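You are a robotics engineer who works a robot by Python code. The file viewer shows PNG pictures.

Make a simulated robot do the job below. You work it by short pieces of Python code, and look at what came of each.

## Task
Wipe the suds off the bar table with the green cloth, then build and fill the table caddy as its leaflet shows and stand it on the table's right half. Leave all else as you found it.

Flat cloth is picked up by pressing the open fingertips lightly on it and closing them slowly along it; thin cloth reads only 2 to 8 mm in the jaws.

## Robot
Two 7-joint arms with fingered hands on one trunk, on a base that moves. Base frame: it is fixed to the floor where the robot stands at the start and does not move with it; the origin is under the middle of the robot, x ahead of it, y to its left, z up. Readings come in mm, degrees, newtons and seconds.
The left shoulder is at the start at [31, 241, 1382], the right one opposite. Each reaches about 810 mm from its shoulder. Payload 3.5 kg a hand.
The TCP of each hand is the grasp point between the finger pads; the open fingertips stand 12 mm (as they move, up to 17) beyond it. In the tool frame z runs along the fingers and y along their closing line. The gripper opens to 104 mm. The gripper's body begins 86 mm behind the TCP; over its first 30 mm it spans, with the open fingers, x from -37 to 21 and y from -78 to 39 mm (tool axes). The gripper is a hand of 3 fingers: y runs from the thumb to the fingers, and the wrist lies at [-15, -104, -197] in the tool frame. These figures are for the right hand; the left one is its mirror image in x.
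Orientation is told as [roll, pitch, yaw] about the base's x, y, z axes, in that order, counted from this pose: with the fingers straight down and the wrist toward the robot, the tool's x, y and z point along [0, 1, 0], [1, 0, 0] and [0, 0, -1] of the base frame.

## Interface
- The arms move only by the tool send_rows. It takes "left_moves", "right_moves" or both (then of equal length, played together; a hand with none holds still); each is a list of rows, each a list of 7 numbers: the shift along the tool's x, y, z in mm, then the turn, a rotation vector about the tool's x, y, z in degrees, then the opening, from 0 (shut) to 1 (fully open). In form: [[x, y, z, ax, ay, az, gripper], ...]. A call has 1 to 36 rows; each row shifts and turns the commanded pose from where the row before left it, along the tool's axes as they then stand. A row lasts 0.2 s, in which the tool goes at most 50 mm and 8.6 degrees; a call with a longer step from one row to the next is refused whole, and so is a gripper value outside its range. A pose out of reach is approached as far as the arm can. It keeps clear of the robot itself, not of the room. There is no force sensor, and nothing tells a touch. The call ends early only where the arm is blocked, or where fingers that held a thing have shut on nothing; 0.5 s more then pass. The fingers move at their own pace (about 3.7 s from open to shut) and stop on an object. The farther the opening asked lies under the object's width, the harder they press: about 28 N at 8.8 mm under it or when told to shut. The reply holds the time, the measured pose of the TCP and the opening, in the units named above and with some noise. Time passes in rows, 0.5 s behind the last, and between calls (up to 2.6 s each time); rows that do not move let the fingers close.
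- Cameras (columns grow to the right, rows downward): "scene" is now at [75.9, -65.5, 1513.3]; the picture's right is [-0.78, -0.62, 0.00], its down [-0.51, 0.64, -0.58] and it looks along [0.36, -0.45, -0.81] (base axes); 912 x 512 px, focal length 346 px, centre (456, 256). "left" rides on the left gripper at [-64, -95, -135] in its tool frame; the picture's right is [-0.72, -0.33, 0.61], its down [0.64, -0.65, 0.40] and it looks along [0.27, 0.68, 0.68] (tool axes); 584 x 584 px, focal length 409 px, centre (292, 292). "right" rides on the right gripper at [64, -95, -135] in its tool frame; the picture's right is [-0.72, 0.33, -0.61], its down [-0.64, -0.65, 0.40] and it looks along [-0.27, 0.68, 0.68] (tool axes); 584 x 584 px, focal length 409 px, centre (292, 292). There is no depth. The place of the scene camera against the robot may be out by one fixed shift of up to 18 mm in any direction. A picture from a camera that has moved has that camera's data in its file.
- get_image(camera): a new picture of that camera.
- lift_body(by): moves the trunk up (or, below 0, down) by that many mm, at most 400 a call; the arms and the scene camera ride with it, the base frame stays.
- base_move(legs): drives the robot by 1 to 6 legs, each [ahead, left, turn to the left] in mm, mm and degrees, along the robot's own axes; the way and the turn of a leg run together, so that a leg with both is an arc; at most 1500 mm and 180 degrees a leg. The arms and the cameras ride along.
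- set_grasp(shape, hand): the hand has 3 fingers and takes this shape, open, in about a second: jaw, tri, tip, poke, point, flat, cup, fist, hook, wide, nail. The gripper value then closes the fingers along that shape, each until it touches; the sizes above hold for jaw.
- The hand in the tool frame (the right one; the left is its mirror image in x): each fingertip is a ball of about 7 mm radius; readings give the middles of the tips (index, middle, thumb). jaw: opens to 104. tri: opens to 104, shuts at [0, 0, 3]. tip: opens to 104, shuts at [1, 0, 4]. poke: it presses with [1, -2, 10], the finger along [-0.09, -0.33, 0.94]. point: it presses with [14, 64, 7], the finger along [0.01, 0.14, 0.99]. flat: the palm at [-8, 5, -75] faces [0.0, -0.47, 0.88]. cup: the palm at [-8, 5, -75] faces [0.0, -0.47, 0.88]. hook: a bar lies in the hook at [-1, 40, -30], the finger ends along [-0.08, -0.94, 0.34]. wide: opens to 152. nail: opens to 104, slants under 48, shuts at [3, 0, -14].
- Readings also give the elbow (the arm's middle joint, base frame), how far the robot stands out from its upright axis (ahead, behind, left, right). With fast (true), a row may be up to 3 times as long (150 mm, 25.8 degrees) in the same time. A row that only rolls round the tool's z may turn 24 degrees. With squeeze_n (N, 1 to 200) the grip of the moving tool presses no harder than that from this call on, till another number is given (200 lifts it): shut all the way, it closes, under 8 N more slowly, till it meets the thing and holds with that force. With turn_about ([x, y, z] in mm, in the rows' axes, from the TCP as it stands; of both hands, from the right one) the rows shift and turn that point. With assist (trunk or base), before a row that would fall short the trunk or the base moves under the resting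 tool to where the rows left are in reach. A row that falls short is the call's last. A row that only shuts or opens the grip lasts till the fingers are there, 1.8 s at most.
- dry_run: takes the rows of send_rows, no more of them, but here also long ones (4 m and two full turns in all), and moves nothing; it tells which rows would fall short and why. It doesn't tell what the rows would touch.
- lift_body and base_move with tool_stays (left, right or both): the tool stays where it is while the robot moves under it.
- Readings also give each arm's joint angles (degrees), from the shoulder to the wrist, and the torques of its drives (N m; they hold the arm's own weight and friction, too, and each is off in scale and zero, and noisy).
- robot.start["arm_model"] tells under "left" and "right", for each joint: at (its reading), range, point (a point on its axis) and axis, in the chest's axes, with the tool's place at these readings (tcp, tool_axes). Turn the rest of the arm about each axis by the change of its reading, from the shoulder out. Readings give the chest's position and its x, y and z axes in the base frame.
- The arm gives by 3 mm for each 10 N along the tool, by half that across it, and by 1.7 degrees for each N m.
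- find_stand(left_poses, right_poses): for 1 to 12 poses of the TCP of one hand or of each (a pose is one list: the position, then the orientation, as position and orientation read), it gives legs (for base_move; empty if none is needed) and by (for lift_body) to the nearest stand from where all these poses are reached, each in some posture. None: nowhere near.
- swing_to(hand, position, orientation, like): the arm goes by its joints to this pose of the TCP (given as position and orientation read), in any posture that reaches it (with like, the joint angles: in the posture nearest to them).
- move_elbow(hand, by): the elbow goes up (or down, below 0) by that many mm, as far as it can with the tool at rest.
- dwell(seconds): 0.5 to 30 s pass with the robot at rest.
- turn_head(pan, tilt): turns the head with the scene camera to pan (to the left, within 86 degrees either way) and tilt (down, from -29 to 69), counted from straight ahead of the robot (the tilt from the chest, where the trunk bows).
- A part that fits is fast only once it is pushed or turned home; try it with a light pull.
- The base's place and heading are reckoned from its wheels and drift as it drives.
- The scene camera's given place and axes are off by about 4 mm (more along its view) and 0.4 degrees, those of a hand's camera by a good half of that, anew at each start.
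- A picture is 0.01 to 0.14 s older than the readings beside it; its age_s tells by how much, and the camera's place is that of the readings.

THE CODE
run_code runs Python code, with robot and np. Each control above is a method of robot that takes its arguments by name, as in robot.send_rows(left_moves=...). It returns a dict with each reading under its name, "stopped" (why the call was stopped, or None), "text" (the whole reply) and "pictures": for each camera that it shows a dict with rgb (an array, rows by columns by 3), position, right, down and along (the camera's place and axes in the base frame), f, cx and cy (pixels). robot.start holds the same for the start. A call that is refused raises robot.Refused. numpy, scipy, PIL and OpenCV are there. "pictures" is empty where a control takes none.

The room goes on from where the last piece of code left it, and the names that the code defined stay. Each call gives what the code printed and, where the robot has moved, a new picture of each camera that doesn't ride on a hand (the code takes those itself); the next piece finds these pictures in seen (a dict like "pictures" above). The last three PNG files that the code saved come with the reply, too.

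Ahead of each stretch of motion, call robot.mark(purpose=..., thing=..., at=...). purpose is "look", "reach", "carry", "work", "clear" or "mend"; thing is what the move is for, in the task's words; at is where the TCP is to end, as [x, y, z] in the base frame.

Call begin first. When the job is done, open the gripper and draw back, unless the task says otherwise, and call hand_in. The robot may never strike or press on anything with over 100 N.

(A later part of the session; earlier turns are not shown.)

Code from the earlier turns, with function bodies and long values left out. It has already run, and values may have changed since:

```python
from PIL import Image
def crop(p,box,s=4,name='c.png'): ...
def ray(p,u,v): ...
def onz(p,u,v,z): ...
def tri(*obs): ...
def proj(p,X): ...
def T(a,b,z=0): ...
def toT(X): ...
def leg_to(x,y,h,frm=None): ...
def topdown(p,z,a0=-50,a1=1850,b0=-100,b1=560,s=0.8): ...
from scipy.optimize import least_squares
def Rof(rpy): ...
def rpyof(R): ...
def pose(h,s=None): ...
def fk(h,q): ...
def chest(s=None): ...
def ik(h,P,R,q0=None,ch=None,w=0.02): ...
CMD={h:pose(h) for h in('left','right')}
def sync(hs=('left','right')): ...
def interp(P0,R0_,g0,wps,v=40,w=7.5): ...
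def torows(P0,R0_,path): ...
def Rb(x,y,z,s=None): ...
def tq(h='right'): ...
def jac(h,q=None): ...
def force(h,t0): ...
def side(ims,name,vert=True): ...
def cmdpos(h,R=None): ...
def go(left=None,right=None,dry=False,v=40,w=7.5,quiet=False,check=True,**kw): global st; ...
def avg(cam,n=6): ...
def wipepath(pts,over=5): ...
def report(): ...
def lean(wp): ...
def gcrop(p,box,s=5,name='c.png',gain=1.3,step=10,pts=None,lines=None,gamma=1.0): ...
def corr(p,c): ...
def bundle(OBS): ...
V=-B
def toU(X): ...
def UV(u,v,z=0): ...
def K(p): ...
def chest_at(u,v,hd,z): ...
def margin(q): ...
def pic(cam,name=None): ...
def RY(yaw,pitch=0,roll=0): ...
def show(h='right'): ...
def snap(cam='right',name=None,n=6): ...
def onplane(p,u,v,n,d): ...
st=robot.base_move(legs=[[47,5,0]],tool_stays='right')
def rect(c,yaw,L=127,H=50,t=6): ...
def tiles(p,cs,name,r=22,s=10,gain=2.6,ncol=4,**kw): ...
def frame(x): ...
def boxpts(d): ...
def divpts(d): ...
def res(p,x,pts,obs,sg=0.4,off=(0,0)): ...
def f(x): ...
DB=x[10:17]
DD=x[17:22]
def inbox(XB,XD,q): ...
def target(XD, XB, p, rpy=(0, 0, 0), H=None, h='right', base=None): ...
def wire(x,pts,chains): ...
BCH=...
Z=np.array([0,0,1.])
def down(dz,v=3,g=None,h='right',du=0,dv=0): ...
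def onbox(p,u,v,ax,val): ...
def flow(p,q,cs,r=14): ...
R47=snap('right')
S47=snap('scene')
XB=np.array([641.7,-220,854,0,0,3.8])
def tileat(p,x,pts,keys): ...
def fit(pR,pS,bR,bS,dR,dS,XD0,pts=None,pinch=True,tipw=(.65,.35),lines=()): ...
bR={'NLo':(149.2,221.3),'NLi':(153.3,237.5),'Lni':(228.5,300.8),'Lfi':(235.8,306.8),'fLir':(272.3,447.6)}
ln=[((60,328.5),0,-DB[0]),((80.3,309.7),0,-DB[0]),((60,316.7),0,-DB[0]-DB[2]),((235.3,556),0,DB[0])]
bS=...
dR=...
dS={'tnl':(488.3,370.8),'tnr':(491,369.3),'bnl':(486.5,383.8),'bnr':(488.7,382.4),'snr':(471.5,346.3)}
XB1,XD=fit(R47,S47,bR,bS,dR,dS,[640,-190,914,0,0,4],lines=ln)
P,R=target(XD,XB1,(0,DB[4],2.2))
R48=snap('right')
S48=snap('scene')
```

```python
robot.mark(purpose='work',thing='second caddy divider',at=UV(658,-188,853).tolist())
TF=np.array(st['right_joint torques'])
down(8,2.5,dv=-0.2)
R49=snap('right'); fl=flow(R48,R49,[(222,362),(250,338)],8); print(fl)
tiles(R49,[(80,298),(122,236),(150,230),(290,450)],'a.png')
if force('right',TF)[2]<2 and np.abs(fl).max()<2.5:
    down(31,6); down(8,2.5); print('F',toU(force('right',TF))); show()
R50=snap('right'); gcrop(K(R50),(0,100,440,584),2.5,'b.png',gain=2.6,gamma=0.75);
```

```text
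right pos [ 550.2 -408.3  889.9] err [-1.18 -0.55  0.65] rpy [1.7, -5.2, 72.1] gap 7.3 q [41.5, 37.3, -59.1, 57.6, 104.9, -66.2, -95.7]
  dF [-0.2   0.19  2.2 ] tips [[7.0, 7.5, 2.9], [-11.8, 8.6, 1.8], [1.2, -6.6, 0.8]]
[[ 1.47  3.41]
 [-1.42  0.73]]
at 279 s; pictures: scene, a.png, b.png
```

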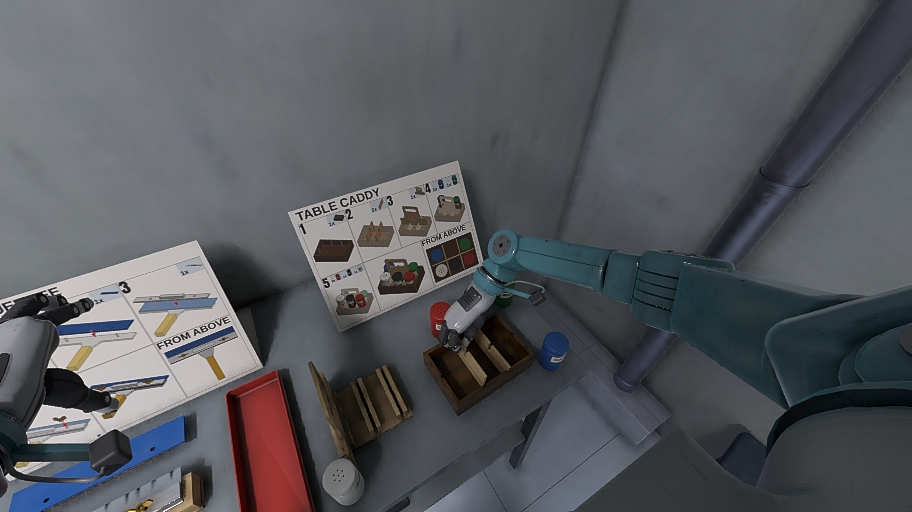

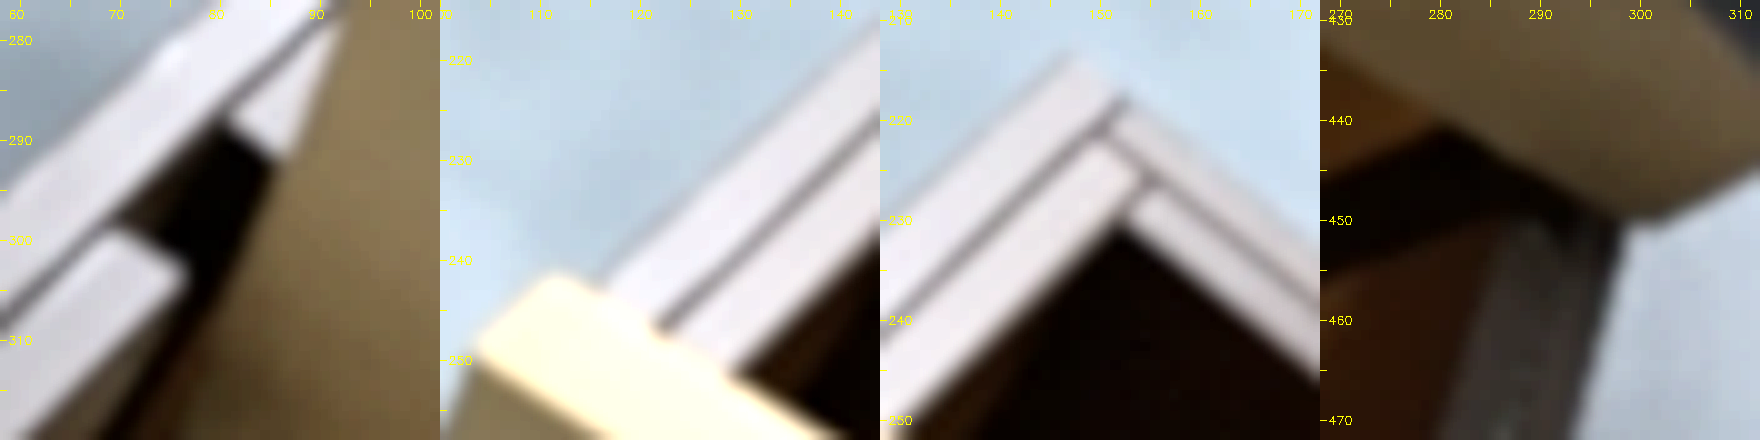

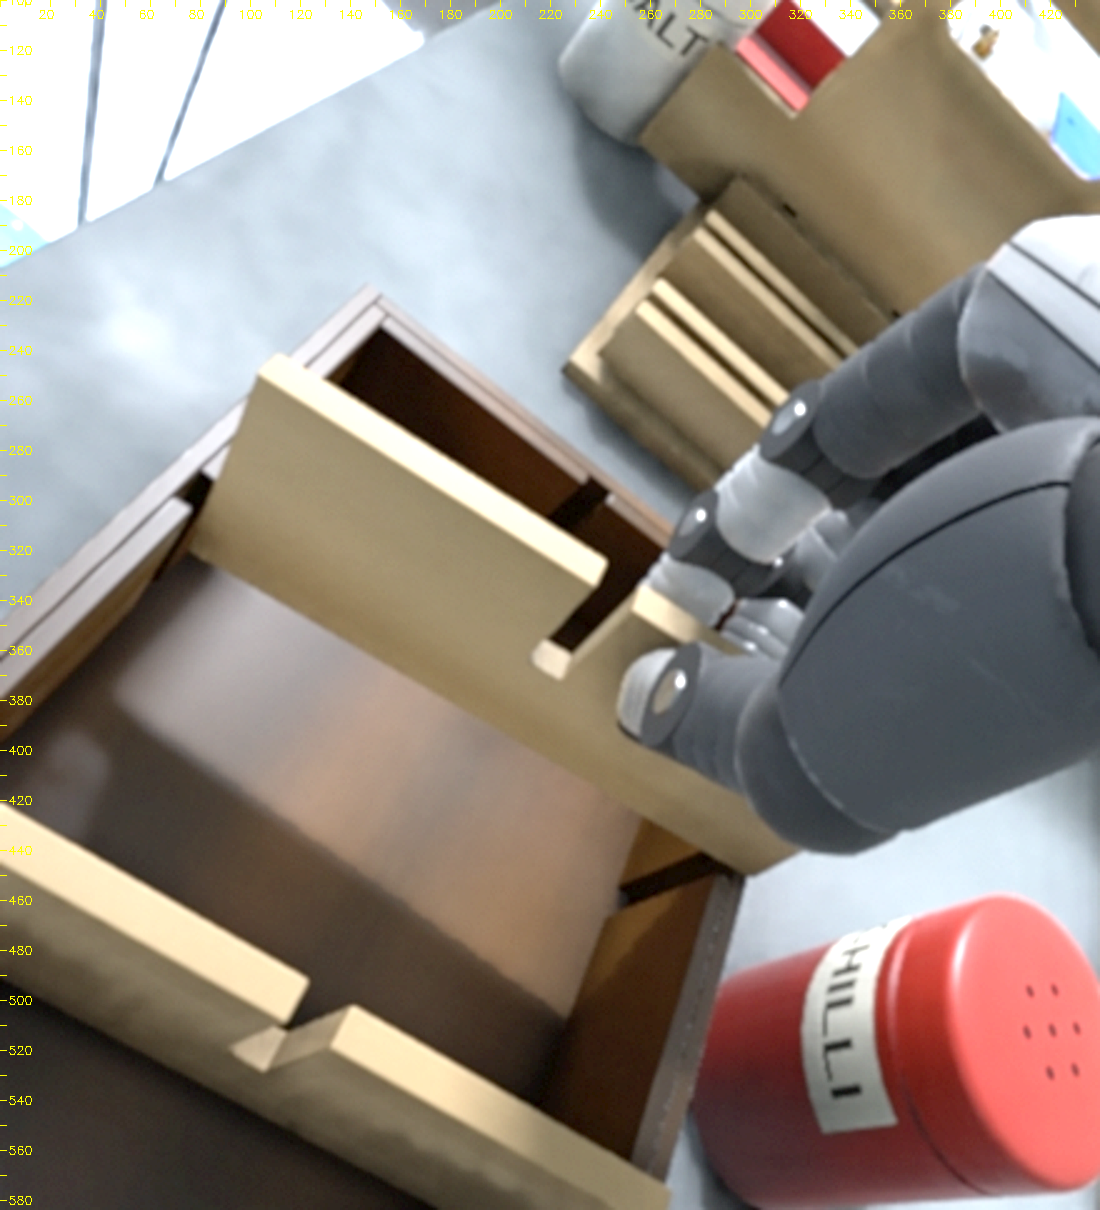

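```python
tiles(R50,[(80,312),(112,246),(150,230),(238,295),(290,450),(226,360),(248,334),(135,515)],'a.png')
S50=snap('scene'); gcrop(K(S50),(450,340,520,400),14,'b.png',gain=2.2);
```

```text
at 279 s; pictures: a.png, b.png
```

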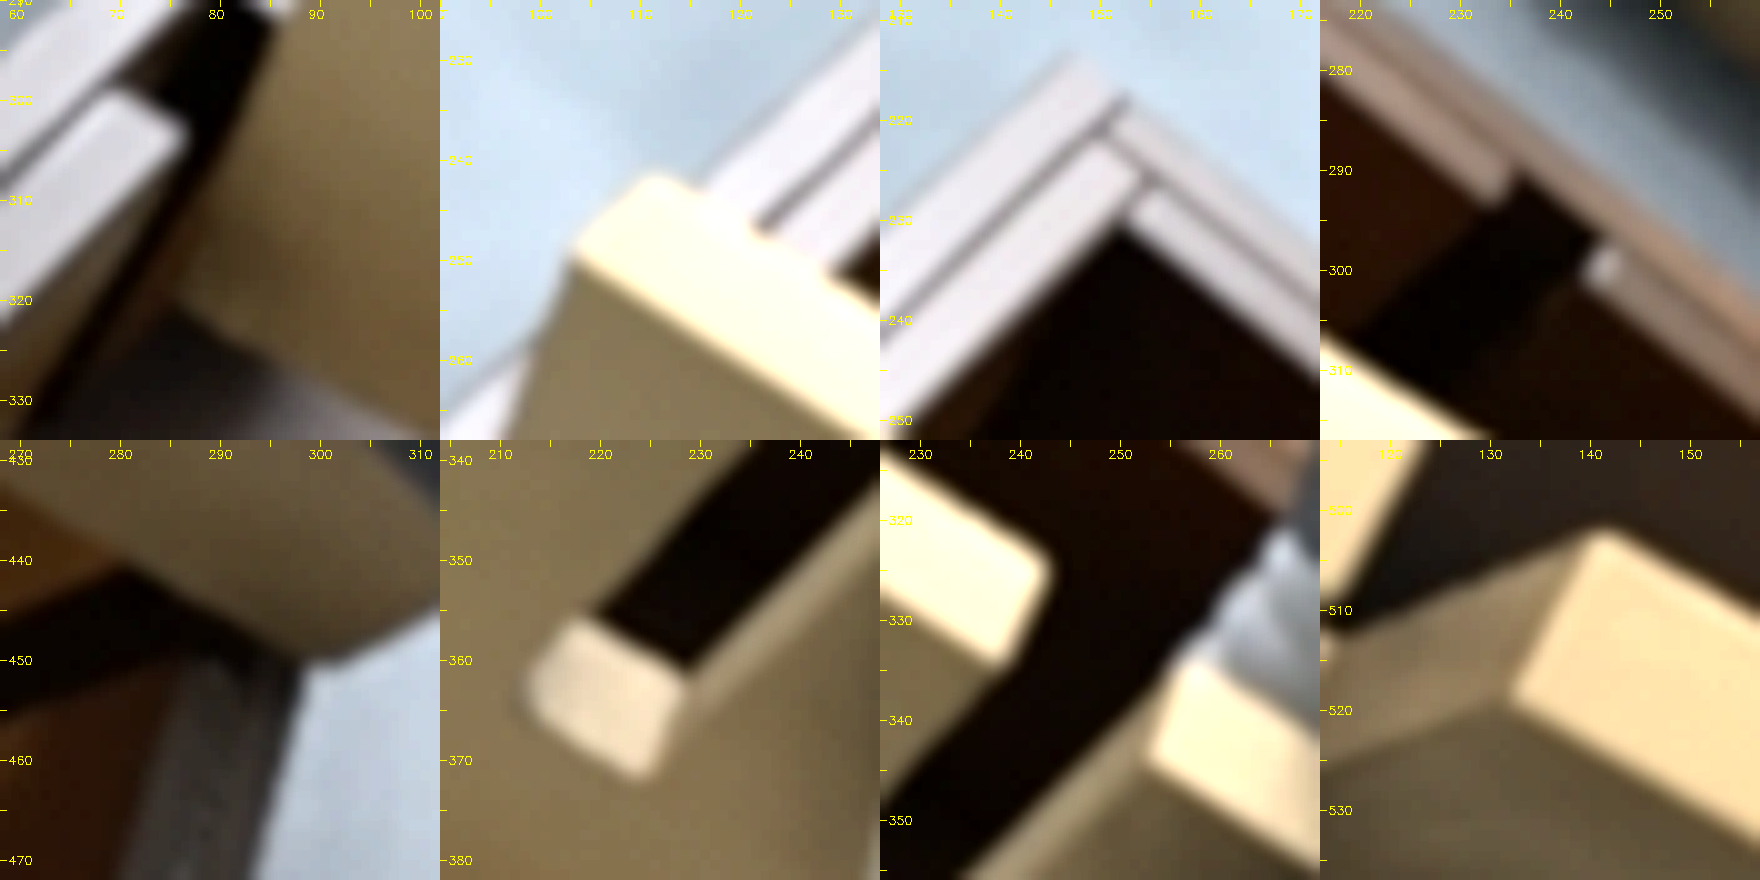

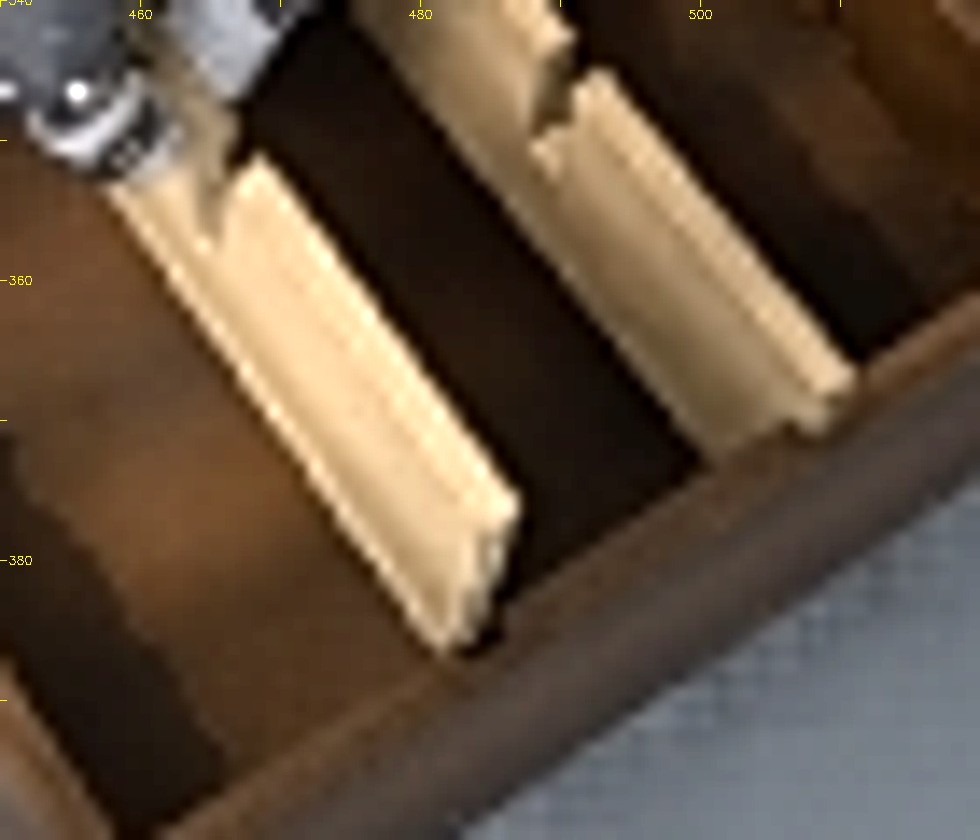

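```python
bR={'nLor':(69.5,298.3),'nLir':(77.3,303.3),'nLol':(80.3,287.8),'NLo':(147.2,212.8),'NLi':(151.6,229.6),'Lni':(233.7,294.3),'Lfi':(241.5,300.7),'fLir':(286,449.3)}
dR={'tnl':(111.3,240.3),'tnr':(102.7,249.7),'bnr':(73.7,319.5),'bfr':(300.3,451.7),'sbfr':(224.5,372.7),'sbfl':(229,362.3),'sbnr':(211.8,364.3),'snr':(238.2,335.2),'snl':(243.5,324.3),'sfr':(252.2,344)}
dS={'tnl':(484.7,377.5),'tnr':(487.4,376),'snr':(468.4,350.7)}
XB1,XD=fit(R50,S50,bR,bS,dR,dS,XD,lines=[((293.3,470),0,DB[0]+DB[2]+DB[3]),((280,470),0,DB[0])])
print([inbox(XB1,XD,(sx*DD[0]/2,0,z)) for z in(-DD[1],0) for sx in(-1,1)])
P,R=target(XD,XB1,(0,DB[4],3)); print(toU(P),rpyof(R)); 
go(right=[(CMD['right'][0]+12*Z,None,0,5),(P,R,0,5),(P-50*Z,R,0,10)],w=2,dry=True)
```

```text
rms 1.21 max 4.7 box [ 639.94 -219.21  853.03   -0.12    0.27    3.77] part [ 637.97 -187.3   897.92   -0.5    -5.85    5.03] off [-0.74 -0.81] [-1.35]
[array([-56.84,  30.3 , -12.82]), array([67.66, 33.  ,  0.55]), array([-62.33,  30.54,  38.26]), array([62.17, 33.23, 51.64])]
[ 659.08 -188.26  896.38] [ 7.87 -5.31 69.95]
12 rows (step 1 ) ['every row is in reach']
at 279 s; pictures: scene
```

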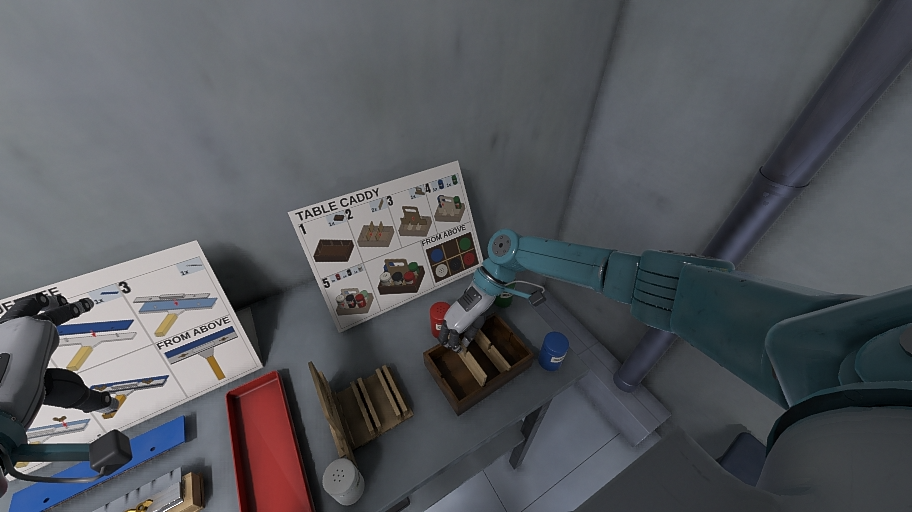

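```python
robot.mark(purpose='mend',thing='second caddy divider',at=P.tolist())
P,R=target(XD,XB1,(0,DB[4],2.5)); P1,R1=target(XD,XB1,(3.5,DB[4]+0.5,6),(0,-3.5,0.5))
go(right=[(P1,R1,0,4),(P,R,0,3)],w=2); show(); tq()
R51=snap('right'); S51=snap('scene')
tiles(R51,[(76,315),(112,246)]+tileat(R51,XB1,boxpts(DB),['NLi','Lni'])+[(296,452),(226,360),(248,334)]+tileat(R51,XB1,boxpts(DB),['fRil']),'a.png')
gcrop(K(S51),(450,340,520,400),14,'b.png',gain=2.2);
```

```text
right pos [ 549.9 -410.3  896.8] err [-0.09 -1.22  0.92] rpy [8.4, -5.2, 70.2] gap 7.0 q [44.8, 34.1, -59.7, 50.3, 105.6, -72.5, -93.2]
   right uv [ 659.43 -189.44  896.8 ] cmd [ 659.08 -188.26  895.88] rpy [ 8.4 -5.2 90.9] elbow [ 450.31 -338.48 1201.7 ]
  tq [11.81, 3.81, 3.22, 2.0, 0.56, -0.24, 0.11] tips [[7.0, 7.5, 2.9], [-11.2, 9.3, 2.8], [1.2, -6.6, 0.8]]
at 281 s; pictures: scene, a.png, b.png
```

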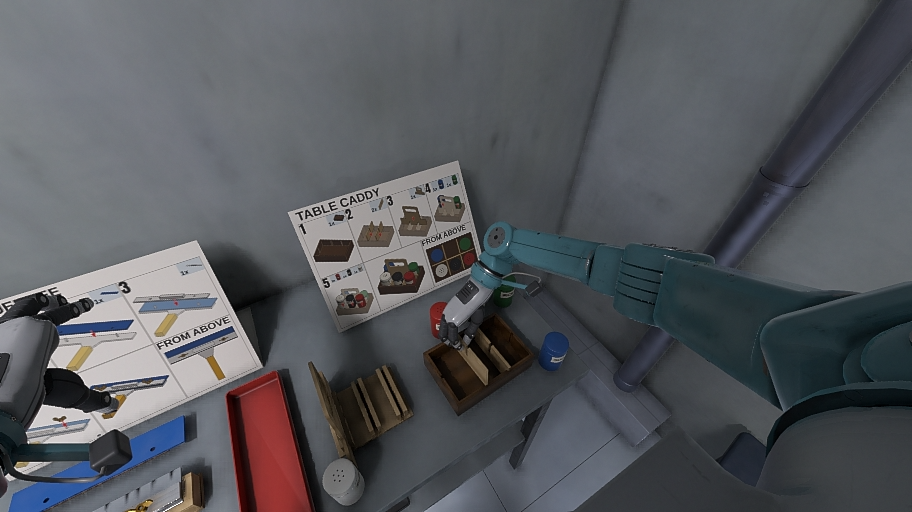

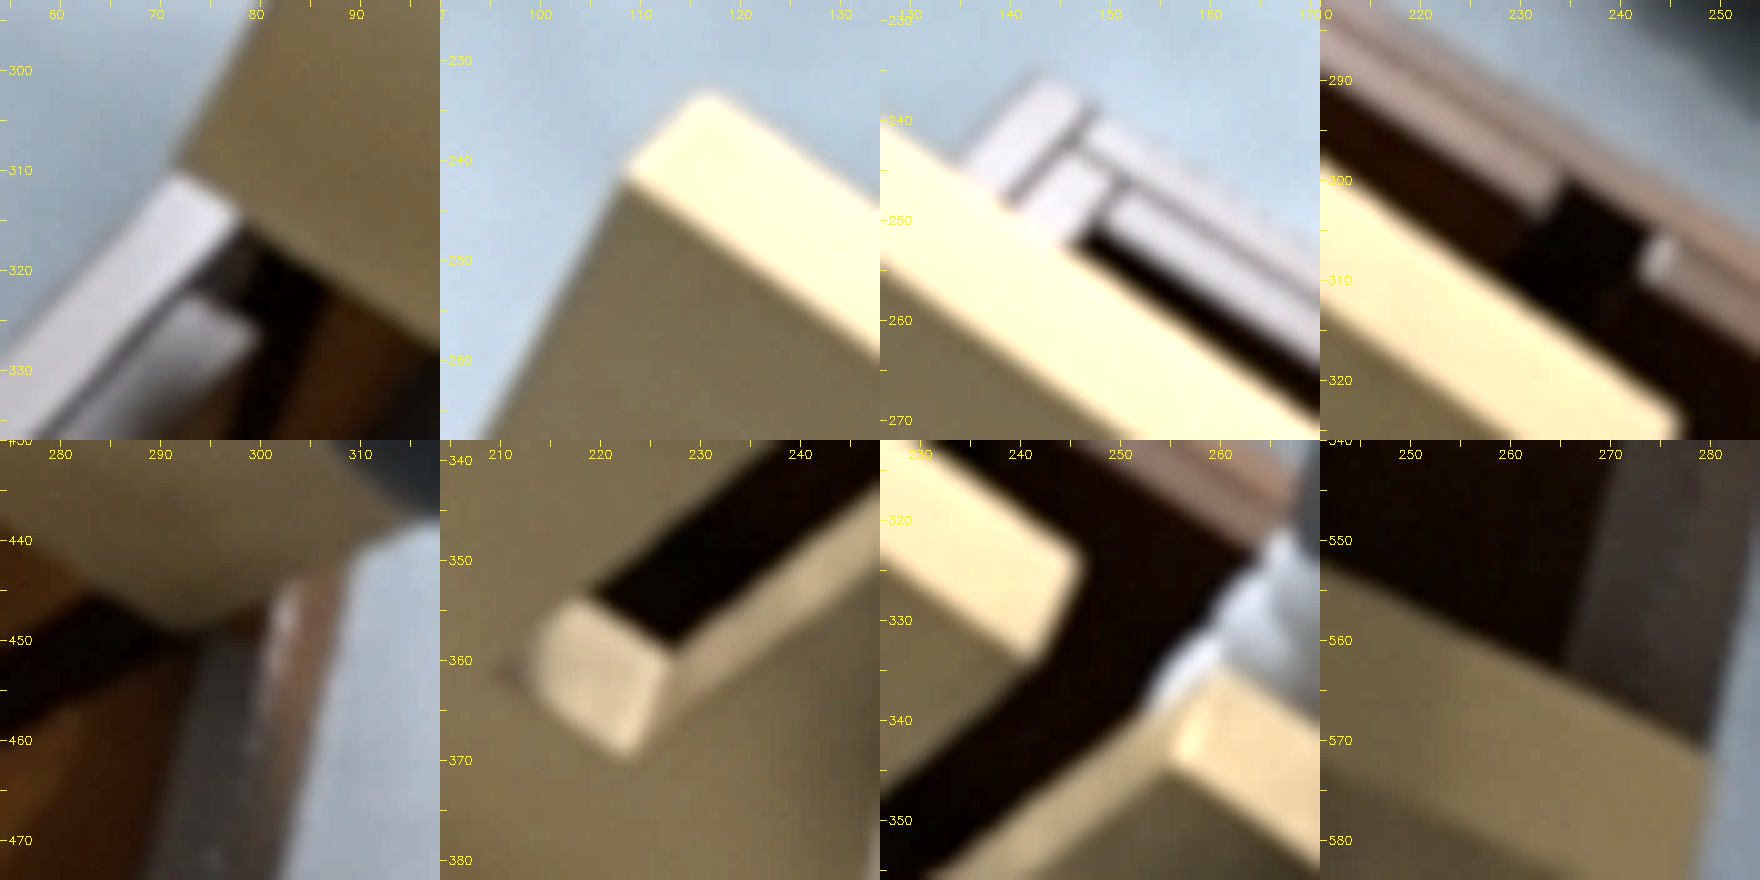

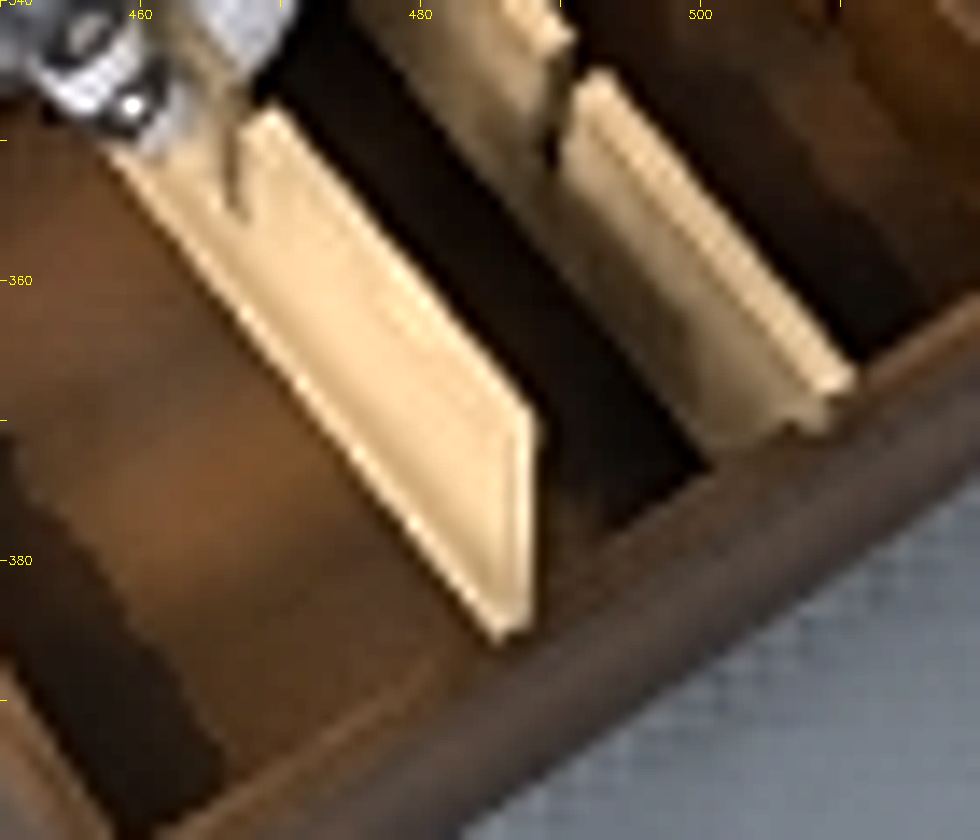

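```python
bR={'nLor':(73,321.7),'nLir':(80.7,326.3),'NLo':(143.3,234.3),'NLi':(148.5,249.7),'Lni':(232.3,304.5),'Lfi':(241.2,309.7),'fLir':(294.3,449.7)}
dR={'tnl':(116.5,232.3),'tnr':(107.8,241.7),'bnr':(71,310),'bfr':(293,450.3),'sbfr':(222.8,370.5),'sbfl':(227.5,360),'snr':(241.3,334.5),'snl':(246.7,323.7),'sfr':(254.3,344)}
dS={'tnl':(485.8,370.7),'tnr':(488.4,369.3),'bnl':(485.4,386.3),'bnr':(487.8,384.7),'snr':(469.3,347.3)}
XB1,XD=fit(R51,S51,bR,bS,dR,dS,XD,lines=[((302,472),0,DB[0]+DB[2]+DB[3]),((288.3,472),0,DB[0]),((265,562),0,DB[0])])
print([inbox(XB1,XD,(sx*DD[0]/2,0,z)) for z in(-DD[1],0) for sx in(-1,1)])
```

```text
rms 1.28 max 4.6 box [ 639.97 -219.82  853.92   -0.05    0.37    3.8 ] part [ 639.09 -190.14  908.6     0.17    4.61    3.83] off [-0.96 -0.55] [0.35]
[array([-65.51,  29.79,   8.09]), array([59.39, 29.86, -1.15]), array([-61.72,  29.59,  59.33]), array([63.18, 29.66, 50.09])]
at 281 s; pictures: none, as the robot has not moved
```

```python
P,R=target(XD,XB1,(0,DB[4],0.2),(0,2.3,0)); P1,R1=target(XD,XB1,(-1.2,DB[4],3.5),(0,3,0))
TF=np.array(st['right_joint torques'])
go(right=[(P1,R1,0,2),(P,R,0,2)],w=1.5); show(); tq(); print(force('right',TF))
R52=snap('right'); S52=snap('scene')
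tiles(R52,[(76,315),(112,246)]+tileat(R52,XB1,boxpts(DB),['NLi','Lni'])+[(296,452),(226,360),(248,334)]+tileat(R52,XB1,boxpts(DB),['fRil']),'a.png')
gcrop(K(S52),(450,340,520,400),14,'b.png',gain=2.2);
```

```text
right pos [ 551.1 -410.1  893.7] err [-0.81 -1.39  0.32] rpy [6.1, -5.3, 70.1] gap 6.9 q [43.7, 34.8, -59.2, 52.1, 105.3, -70.4, -93.8]
   right uv [ 660.48 -188.83  893.7 ] cmd [ 660.75 -187.24  893.38] rpy [ 6.1 -5.3 90.8] elbow [ 449.04 -342.17 1198.1 ]
  tq [11.14, 3.58, 3.74, 1.82, 0.65, -0.14, 0.02] tips [[7.0, 7.5, 2.9], [-11.1, 8.7, 1.8], [1.2, -6.6, 0.8]]
[-0.54 -0.37  0.59]
at 282 s; pictures: scene, a.png, b.png
```

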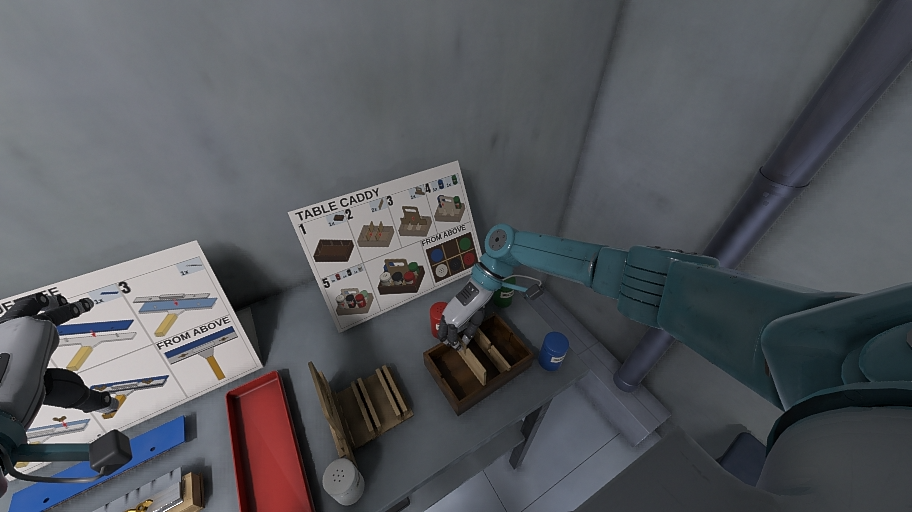

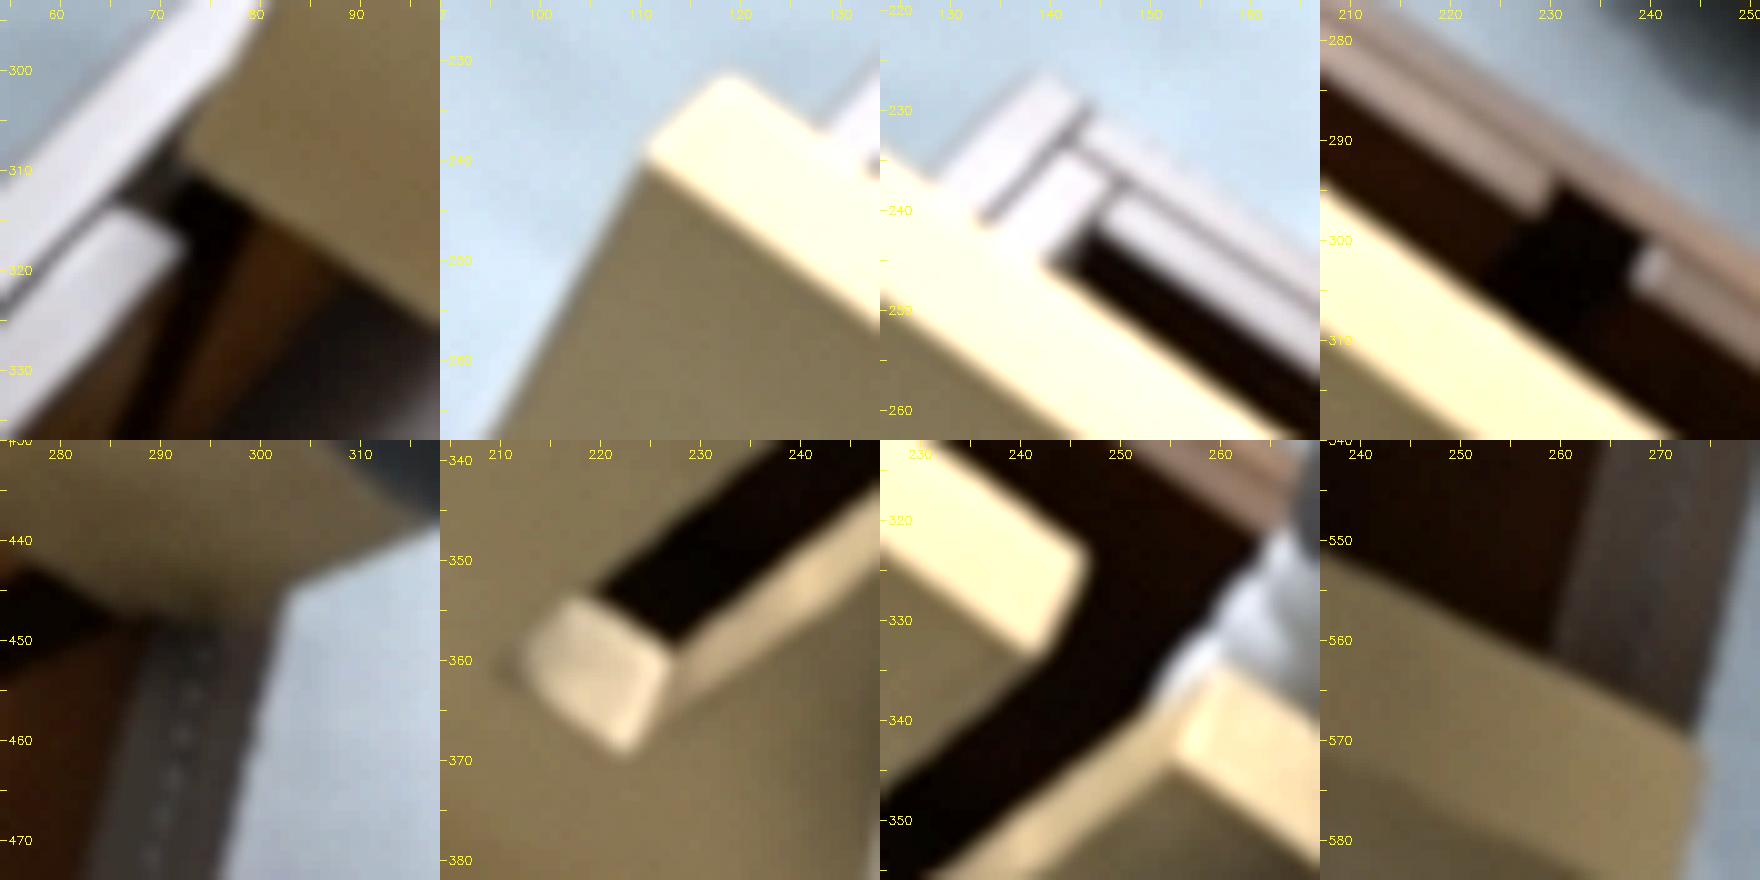

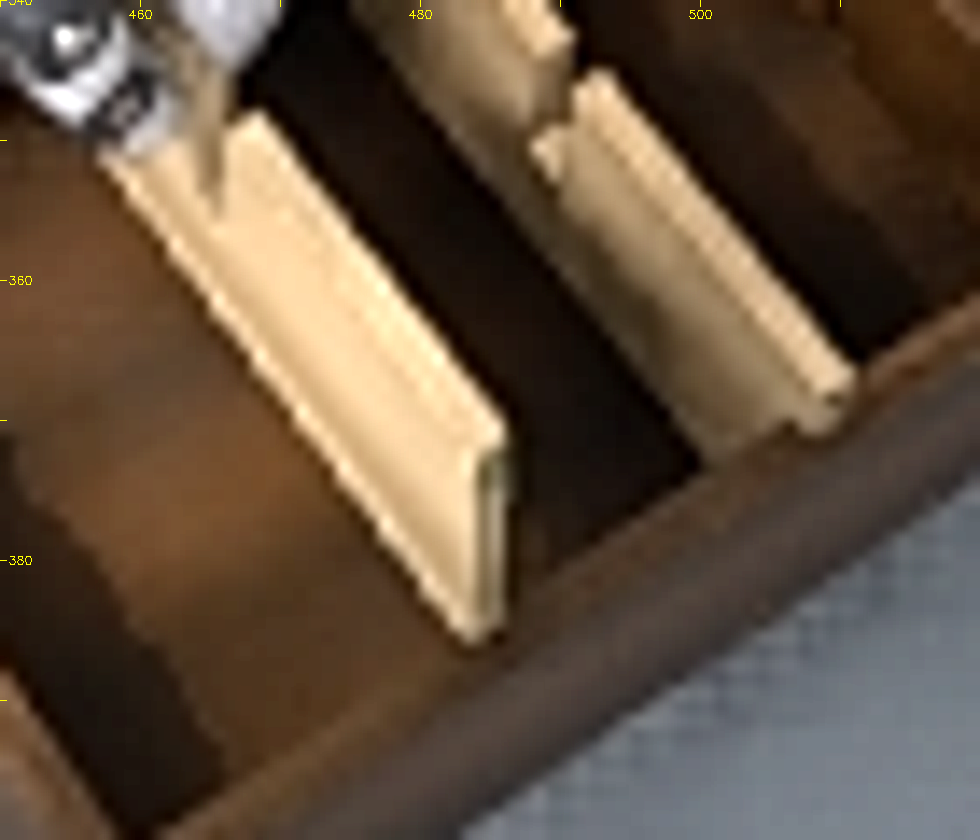

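```python
bR={'nLor':(65.3,312.7),'nLir':(73.3,317.3),'NLo':(139.7,225),'NLi':(144.7,241.3),'Lni':(228.7,298.5),'Lfi':(237.5,304.2),'fLir':(288.7,447.7)}
dR={'tnl':(118.5,230.5),'tnr':(109.8,239.7),'bnr':(71.3,308.7),'sbfr':(222.8,370.3),'sbfl':(227.5,359.8),'snr':(241.7,334.2),'snl':(247.3,323.2),'sfr':(254.5,343.7)}
dS={'tnl':(483.8,372.3),'tnr':(486.4,370.8),'bnl':(483.5,386.4),'bnr':(485.9,385),'snr':(468.3,347.7)}
XB1,XD=fit(R52,S52,bR,bS,dR,dS,XD,lines=[((296.3,472),0,DB[0]+DB[2]+DB[3]),((282,472),0,DB[0]),((258.7,561),0,DB[0])])
print([inbox(XB1,XD,(sx*DD[0]/2,0,z)) for z in(-DD[1],0) for sx in(-1,1)])
```

```text
rms 1.24 max 4.5 box [ 639.49 -219.61  853.53   -0.02    0.42    3.61] part [ 640.62 -188.4   904.85   -0.45    2.82    2.83] off [-0.89 -0.8 ] [-0.59]
[array([-62.  ,  31.55,   2.64]), array([63.12, 29.85, -2.6 ]), array([-59.85,  31.9 ,  53.97]), array([65.27, 30.2 , 48.73])]
at 282 s; pictures: none, as the robot has not moved
```

```python
P1,R1=target(XD,XB1,(0.2,30.35,-0.6),(0,1.8,-0.25)); P,R=target(XD,XB1,(0,30.35,-3.5),(0,0.4,-0.25))
go(right=[(P1,R1,0,2),(P1,R1,0,2),(P,R,0,1.5)],w=1.5); show(); tq(); print(force('right',TF))
R53=snap('right'); print(flow(R52,R53,[(222,362),(243,328)],8))
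tiles(R53,[(76,305),(112,246),(143,230),(293,452)],'a.png')
```

```text
right pos [ 547.6 -408.6  890.5] err [-2.28 -0.06 -0.13] rpy [4.3, -5.7, 70.8] gap 6.9 q [42.0, 36.2, -58.4, 54.9, 105.3, -68.5, -95.0]
   right uv [ 656.68 -188.66  890.5 ] cmd [ 658.79 -187.8   890.63] rpy [ 4.3 -5.7 91.5] elbow [ 441.59 -349.04 1196.3 ]
  tq [10.77, 4.58, 4.22, 2.27, 0.65, -0.18, 0.08] tips [[7.0, 7.5, 2.9], [-11.1, 8.7, 1.8], [1.2, -6.6, 0.8]]
[-0.22  0.22 -0.43]
[[-0.14  0.26]
 [-0.34  0.13]]
at 283 s; pictures: scene, a.png
```

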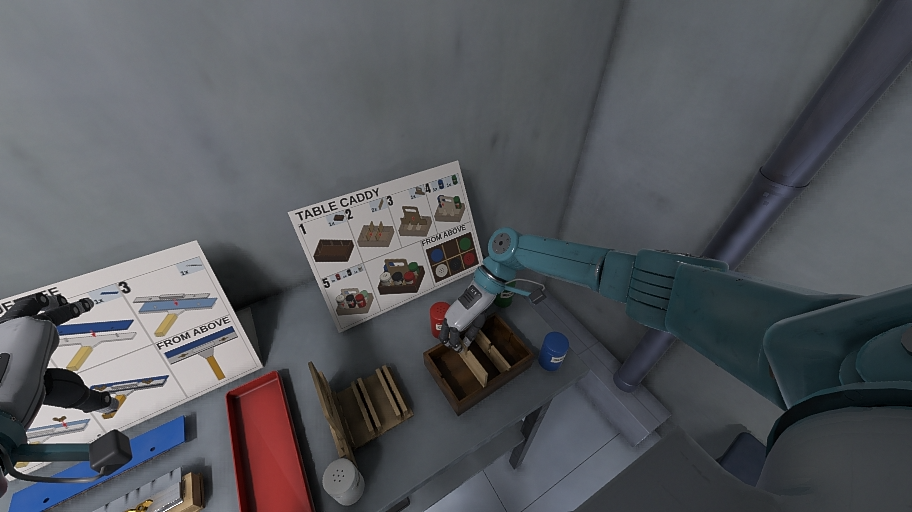

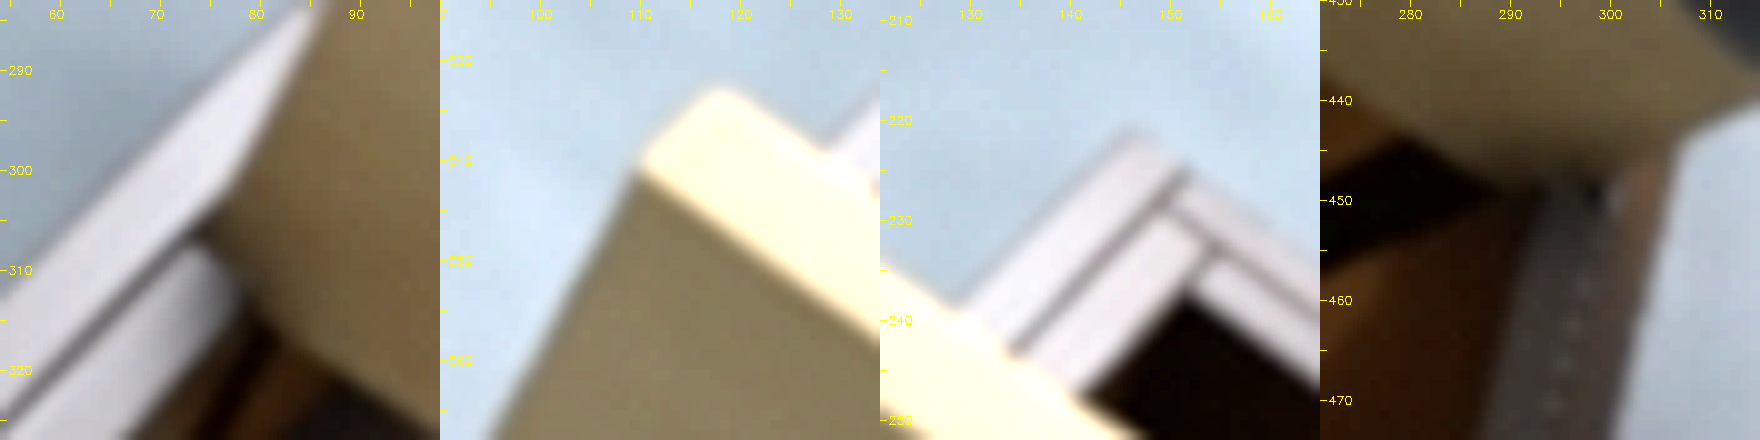

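```python
robot.mark(purpose='work',thing='second caddy divider',at=UV(658,-188,852).tolist())
down(8,3)
if force('right',TF)[2]<2:
    down(27,6); down(9,2.5); print('F',toU(force('right',TF))); show()
R54=snap('right'); gcrop(K(R54),(0,100,440,584),2.5,'b.png',gain=2.6,gamma=0.75);
```

```text
right pos [ 548.5 -408.7  881.7] err [-1.38 -0.16 -0.93] rpy [4.3, -5.7, 71.0] gap 6.9 q [41.9, 34.9, -58.3, 52.4, 105.3, -68.5, -96.6]
  dF [-0.55 -0.75  0.97] tips [[3.7, 8.0, 2.9], [-11.1, 8.7, 1.8], [-0.3, -6.7, 0.6]]
right pos [ 549.8 -409.2  855.6] err [-0.08 -0.66 -0.03] rpy [4.2, -5.8, 70.8] gap 6.9 q [42.0, 29.7, -57.6, 41.6, 105.3, -68.9, -103.5]
  dF [ 0.98 -0.04 -0.83] tips [[3.7, 8.0, 2.9], [-11.2, 7.6, 3.0], [-0.3, -6.7, 0.6]]
right pos [ 550.7 -408.   852.8] err [0.82 0.54 6.17] rpy [4.1, -5.9, 70.8] gap 7.3 q [42.4, 28.4, -57.3, 38.8, 105.4, -69.3, -105.2]
  dF [-2.41 -1.08 12.  ] tips [[4.5, 7.4, 2.8], [-11.2, 7.6, 3.0], [-0.3, -6.7, 0.6]]
F [-2.29 -1.76 11.96]
   right uv [ 659.37 -187.    852.8 ] cmd [ 658.79 -187.8   846.63] rpy [ 4.1 -5.9 91.5] elbow [ 456.67 -312.02 1186.3 ]
at 286 s; pictures: scene, b.png
```

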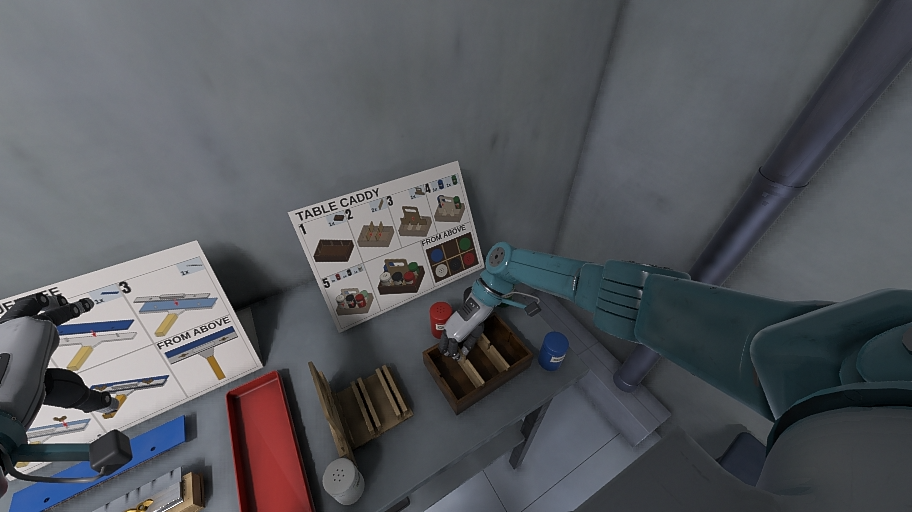

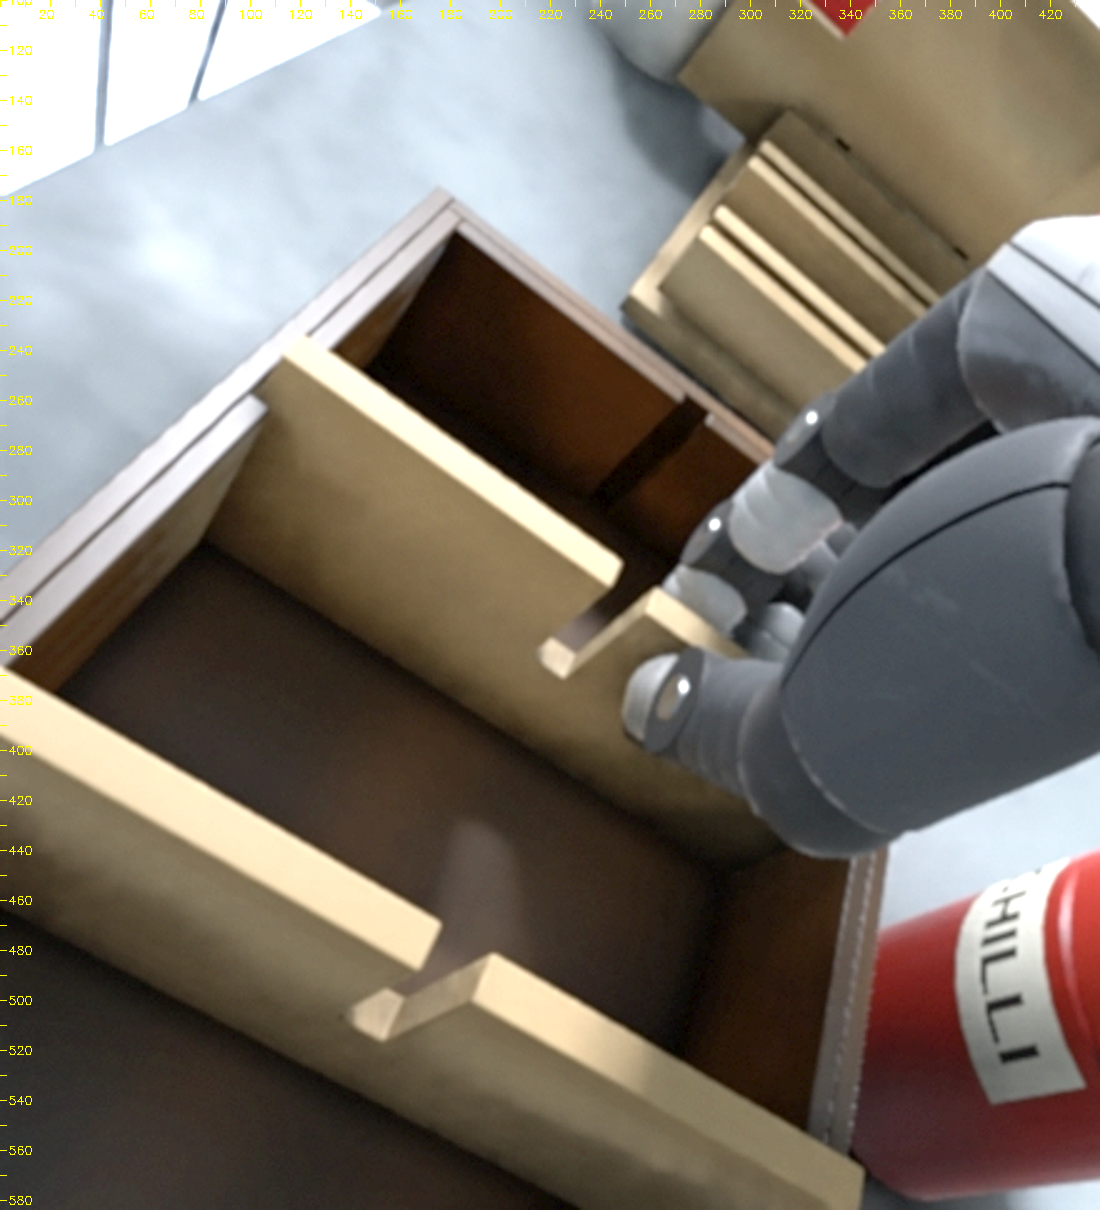

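```python
down(-10,4)
R55=snap('right'); print(flow(R54,R55,[(180,188),(278,265),(185,490),(223,362),(290,190)]))
```

```text
right pos [ 550.6 -408.2  857.3] err [0.72 0.34 0.67] rpy [4.0, -5.7, 70.9] gap 7.9 q [42.0, 29.9, -57.4, 42.3, 104.9, -69.0, -103.0]
  dF [  2.61   1.14 -12.1 ] tips [[2.6, 7.1, 1.6], [-11.2, 7.6, 3.0], [-0.3, -7.4, 0.9]]
[[-1.68  7.  ]
 [-3.2   5.43]
 [-5.66  3.6 ]
 [ 0.46  1.39]
 [-3.02  3.86]]
at 287 s; pictures: scene
```

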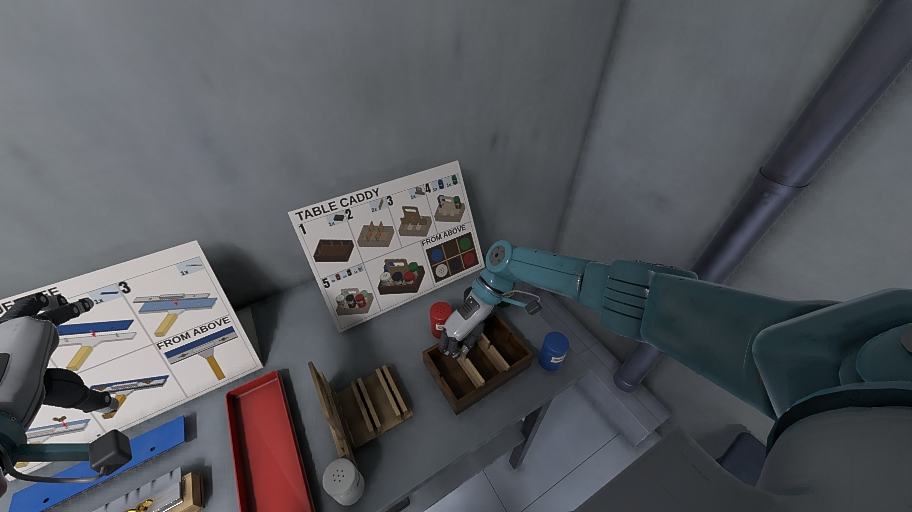

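```python
down(8,3)
robot.mark(purpose='clear',thing='second caddy divider',at=UV(660,-185,900).tolist())
P=CMD['right'][0]
go(right=[(P+3*Z,None,0.0),(None,None,0.2),(P+32*Z,None,0.2,15),(P+75*Z+8*V,RY(91.2,-4.3),0.22,25)]); show()
R56=snap('right')
robot.mark(purpose='reach',thing='caddy handle',at=UV(671.3,79.5,916).tolist())
go(right=[(UV(668,-10,1005),RY(91.2,-4.3),0.24,40),(UV(672,79,998),None,0.24,30)]); show()
R57=snap('right'); S57=snap('scene')
def hpts(d):
    L,Hs,Ht,W,t,g,sw,sd=d; o={}   # origin: bottom centre + Hs (shoulder level)
    for s,y in(('l',t/2),('r',-t/2)):
        o.update({'tn'+s:(-L/2,y,0),'tf'+s:(L/2,y,0),'bn'+s:(-L/2,y,-Hs),'bf'+s:(L/2,y,-Hs),'in'+s:(-W/2,y,0),'if'+s:(W/2,y,0),'Tn'+s:(-W/2,y,Ht-Hs),'Tf'+s:(W/2,y,Ht-Hs)})
        for nm,x in(('a',-g-sw/2),('b',-g+sw/2),('c',g-sw/2),('d',g+sw/2)): o[nm+'0'+s]=(x,y,-Hs); o[nm+'1'+s]=(x,y,-Hs+sd)
    return o
HCH=[['bnr','tnr','inr','Tnr','Tfr','ifr','tfr','bfr','d0r','d1r','c1r','c0r','b0r','b1r','a1r','a0r','bnr'],['tnr','tnl','inl','Tnl','Tfl','ifl','tfl']]
DH=np.array([185,51.4,160,110,5.8,30.6,6.8,26]); XH=np.array([671.3,79,862,0,0,1.1])
gcrop(K(R57),(0,100,440,584),2.5,'a.png',gain=2.4,lines=wire(XH,hpts(DH),HCH)); gcrop(K(R56),(0,150,440,584),2.5,'b.png',gain=2.4,lines=wire(XB1,boxpts(DB),BCH));gcrop(K(S57),(280,280,580,510),4,'c.png',gain=1.8,lines=wire(XH,hpts(DH),HCH));
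```

```text
right pos [ 550.5 -408.1  851.3] err [0.62 0.44 2.67] rpy [4.1, -6.0, 70.9] gap 8.3 q [42.3, 28.4, -57.0, 38.9, 105.1, -69.4, -105.1]
  dF [-1.46  0.22  9.07] tips [[2.6, 7.1, 1.6], [-11.2, 7.6, 3.0], [-0.3, -7.4, 0.9]]
right pos [ 553.  -403.3  924.8] err [ 0.3  -2.24  1.17] rpy [0.1, -4.1, 70.4] gap 23.2 q [41.8, 42.9, -59.7, 70.4, 102.9, -62.8, -85.9]
   right uv [ 659.86 -181.79  924.8 ] cmd [ 658.79 -179.8   923.63] rpy [ 0.1 -4.1 91.1] elbow [ 427.42 -376.63 1211.8 ]
right pos [ 657.6 -163.7  998.2] err [ 1.06 -0.06  0.2 ] rpy [0.2, -4.2, 70.4] gap 25.2 q [54.8, 16.2, -70.3, 75.0, 83.3, -56.8, -47.3]
   right uv [673.01  79.31 998.2 ] cmd [672.  79. 998.] rpy [ 0.2 -4.2 91.1] elbow [ 507.62 -247.98 1215.8 ]
at 292 s; pictures: scene, a.png, b.png, c.png
```

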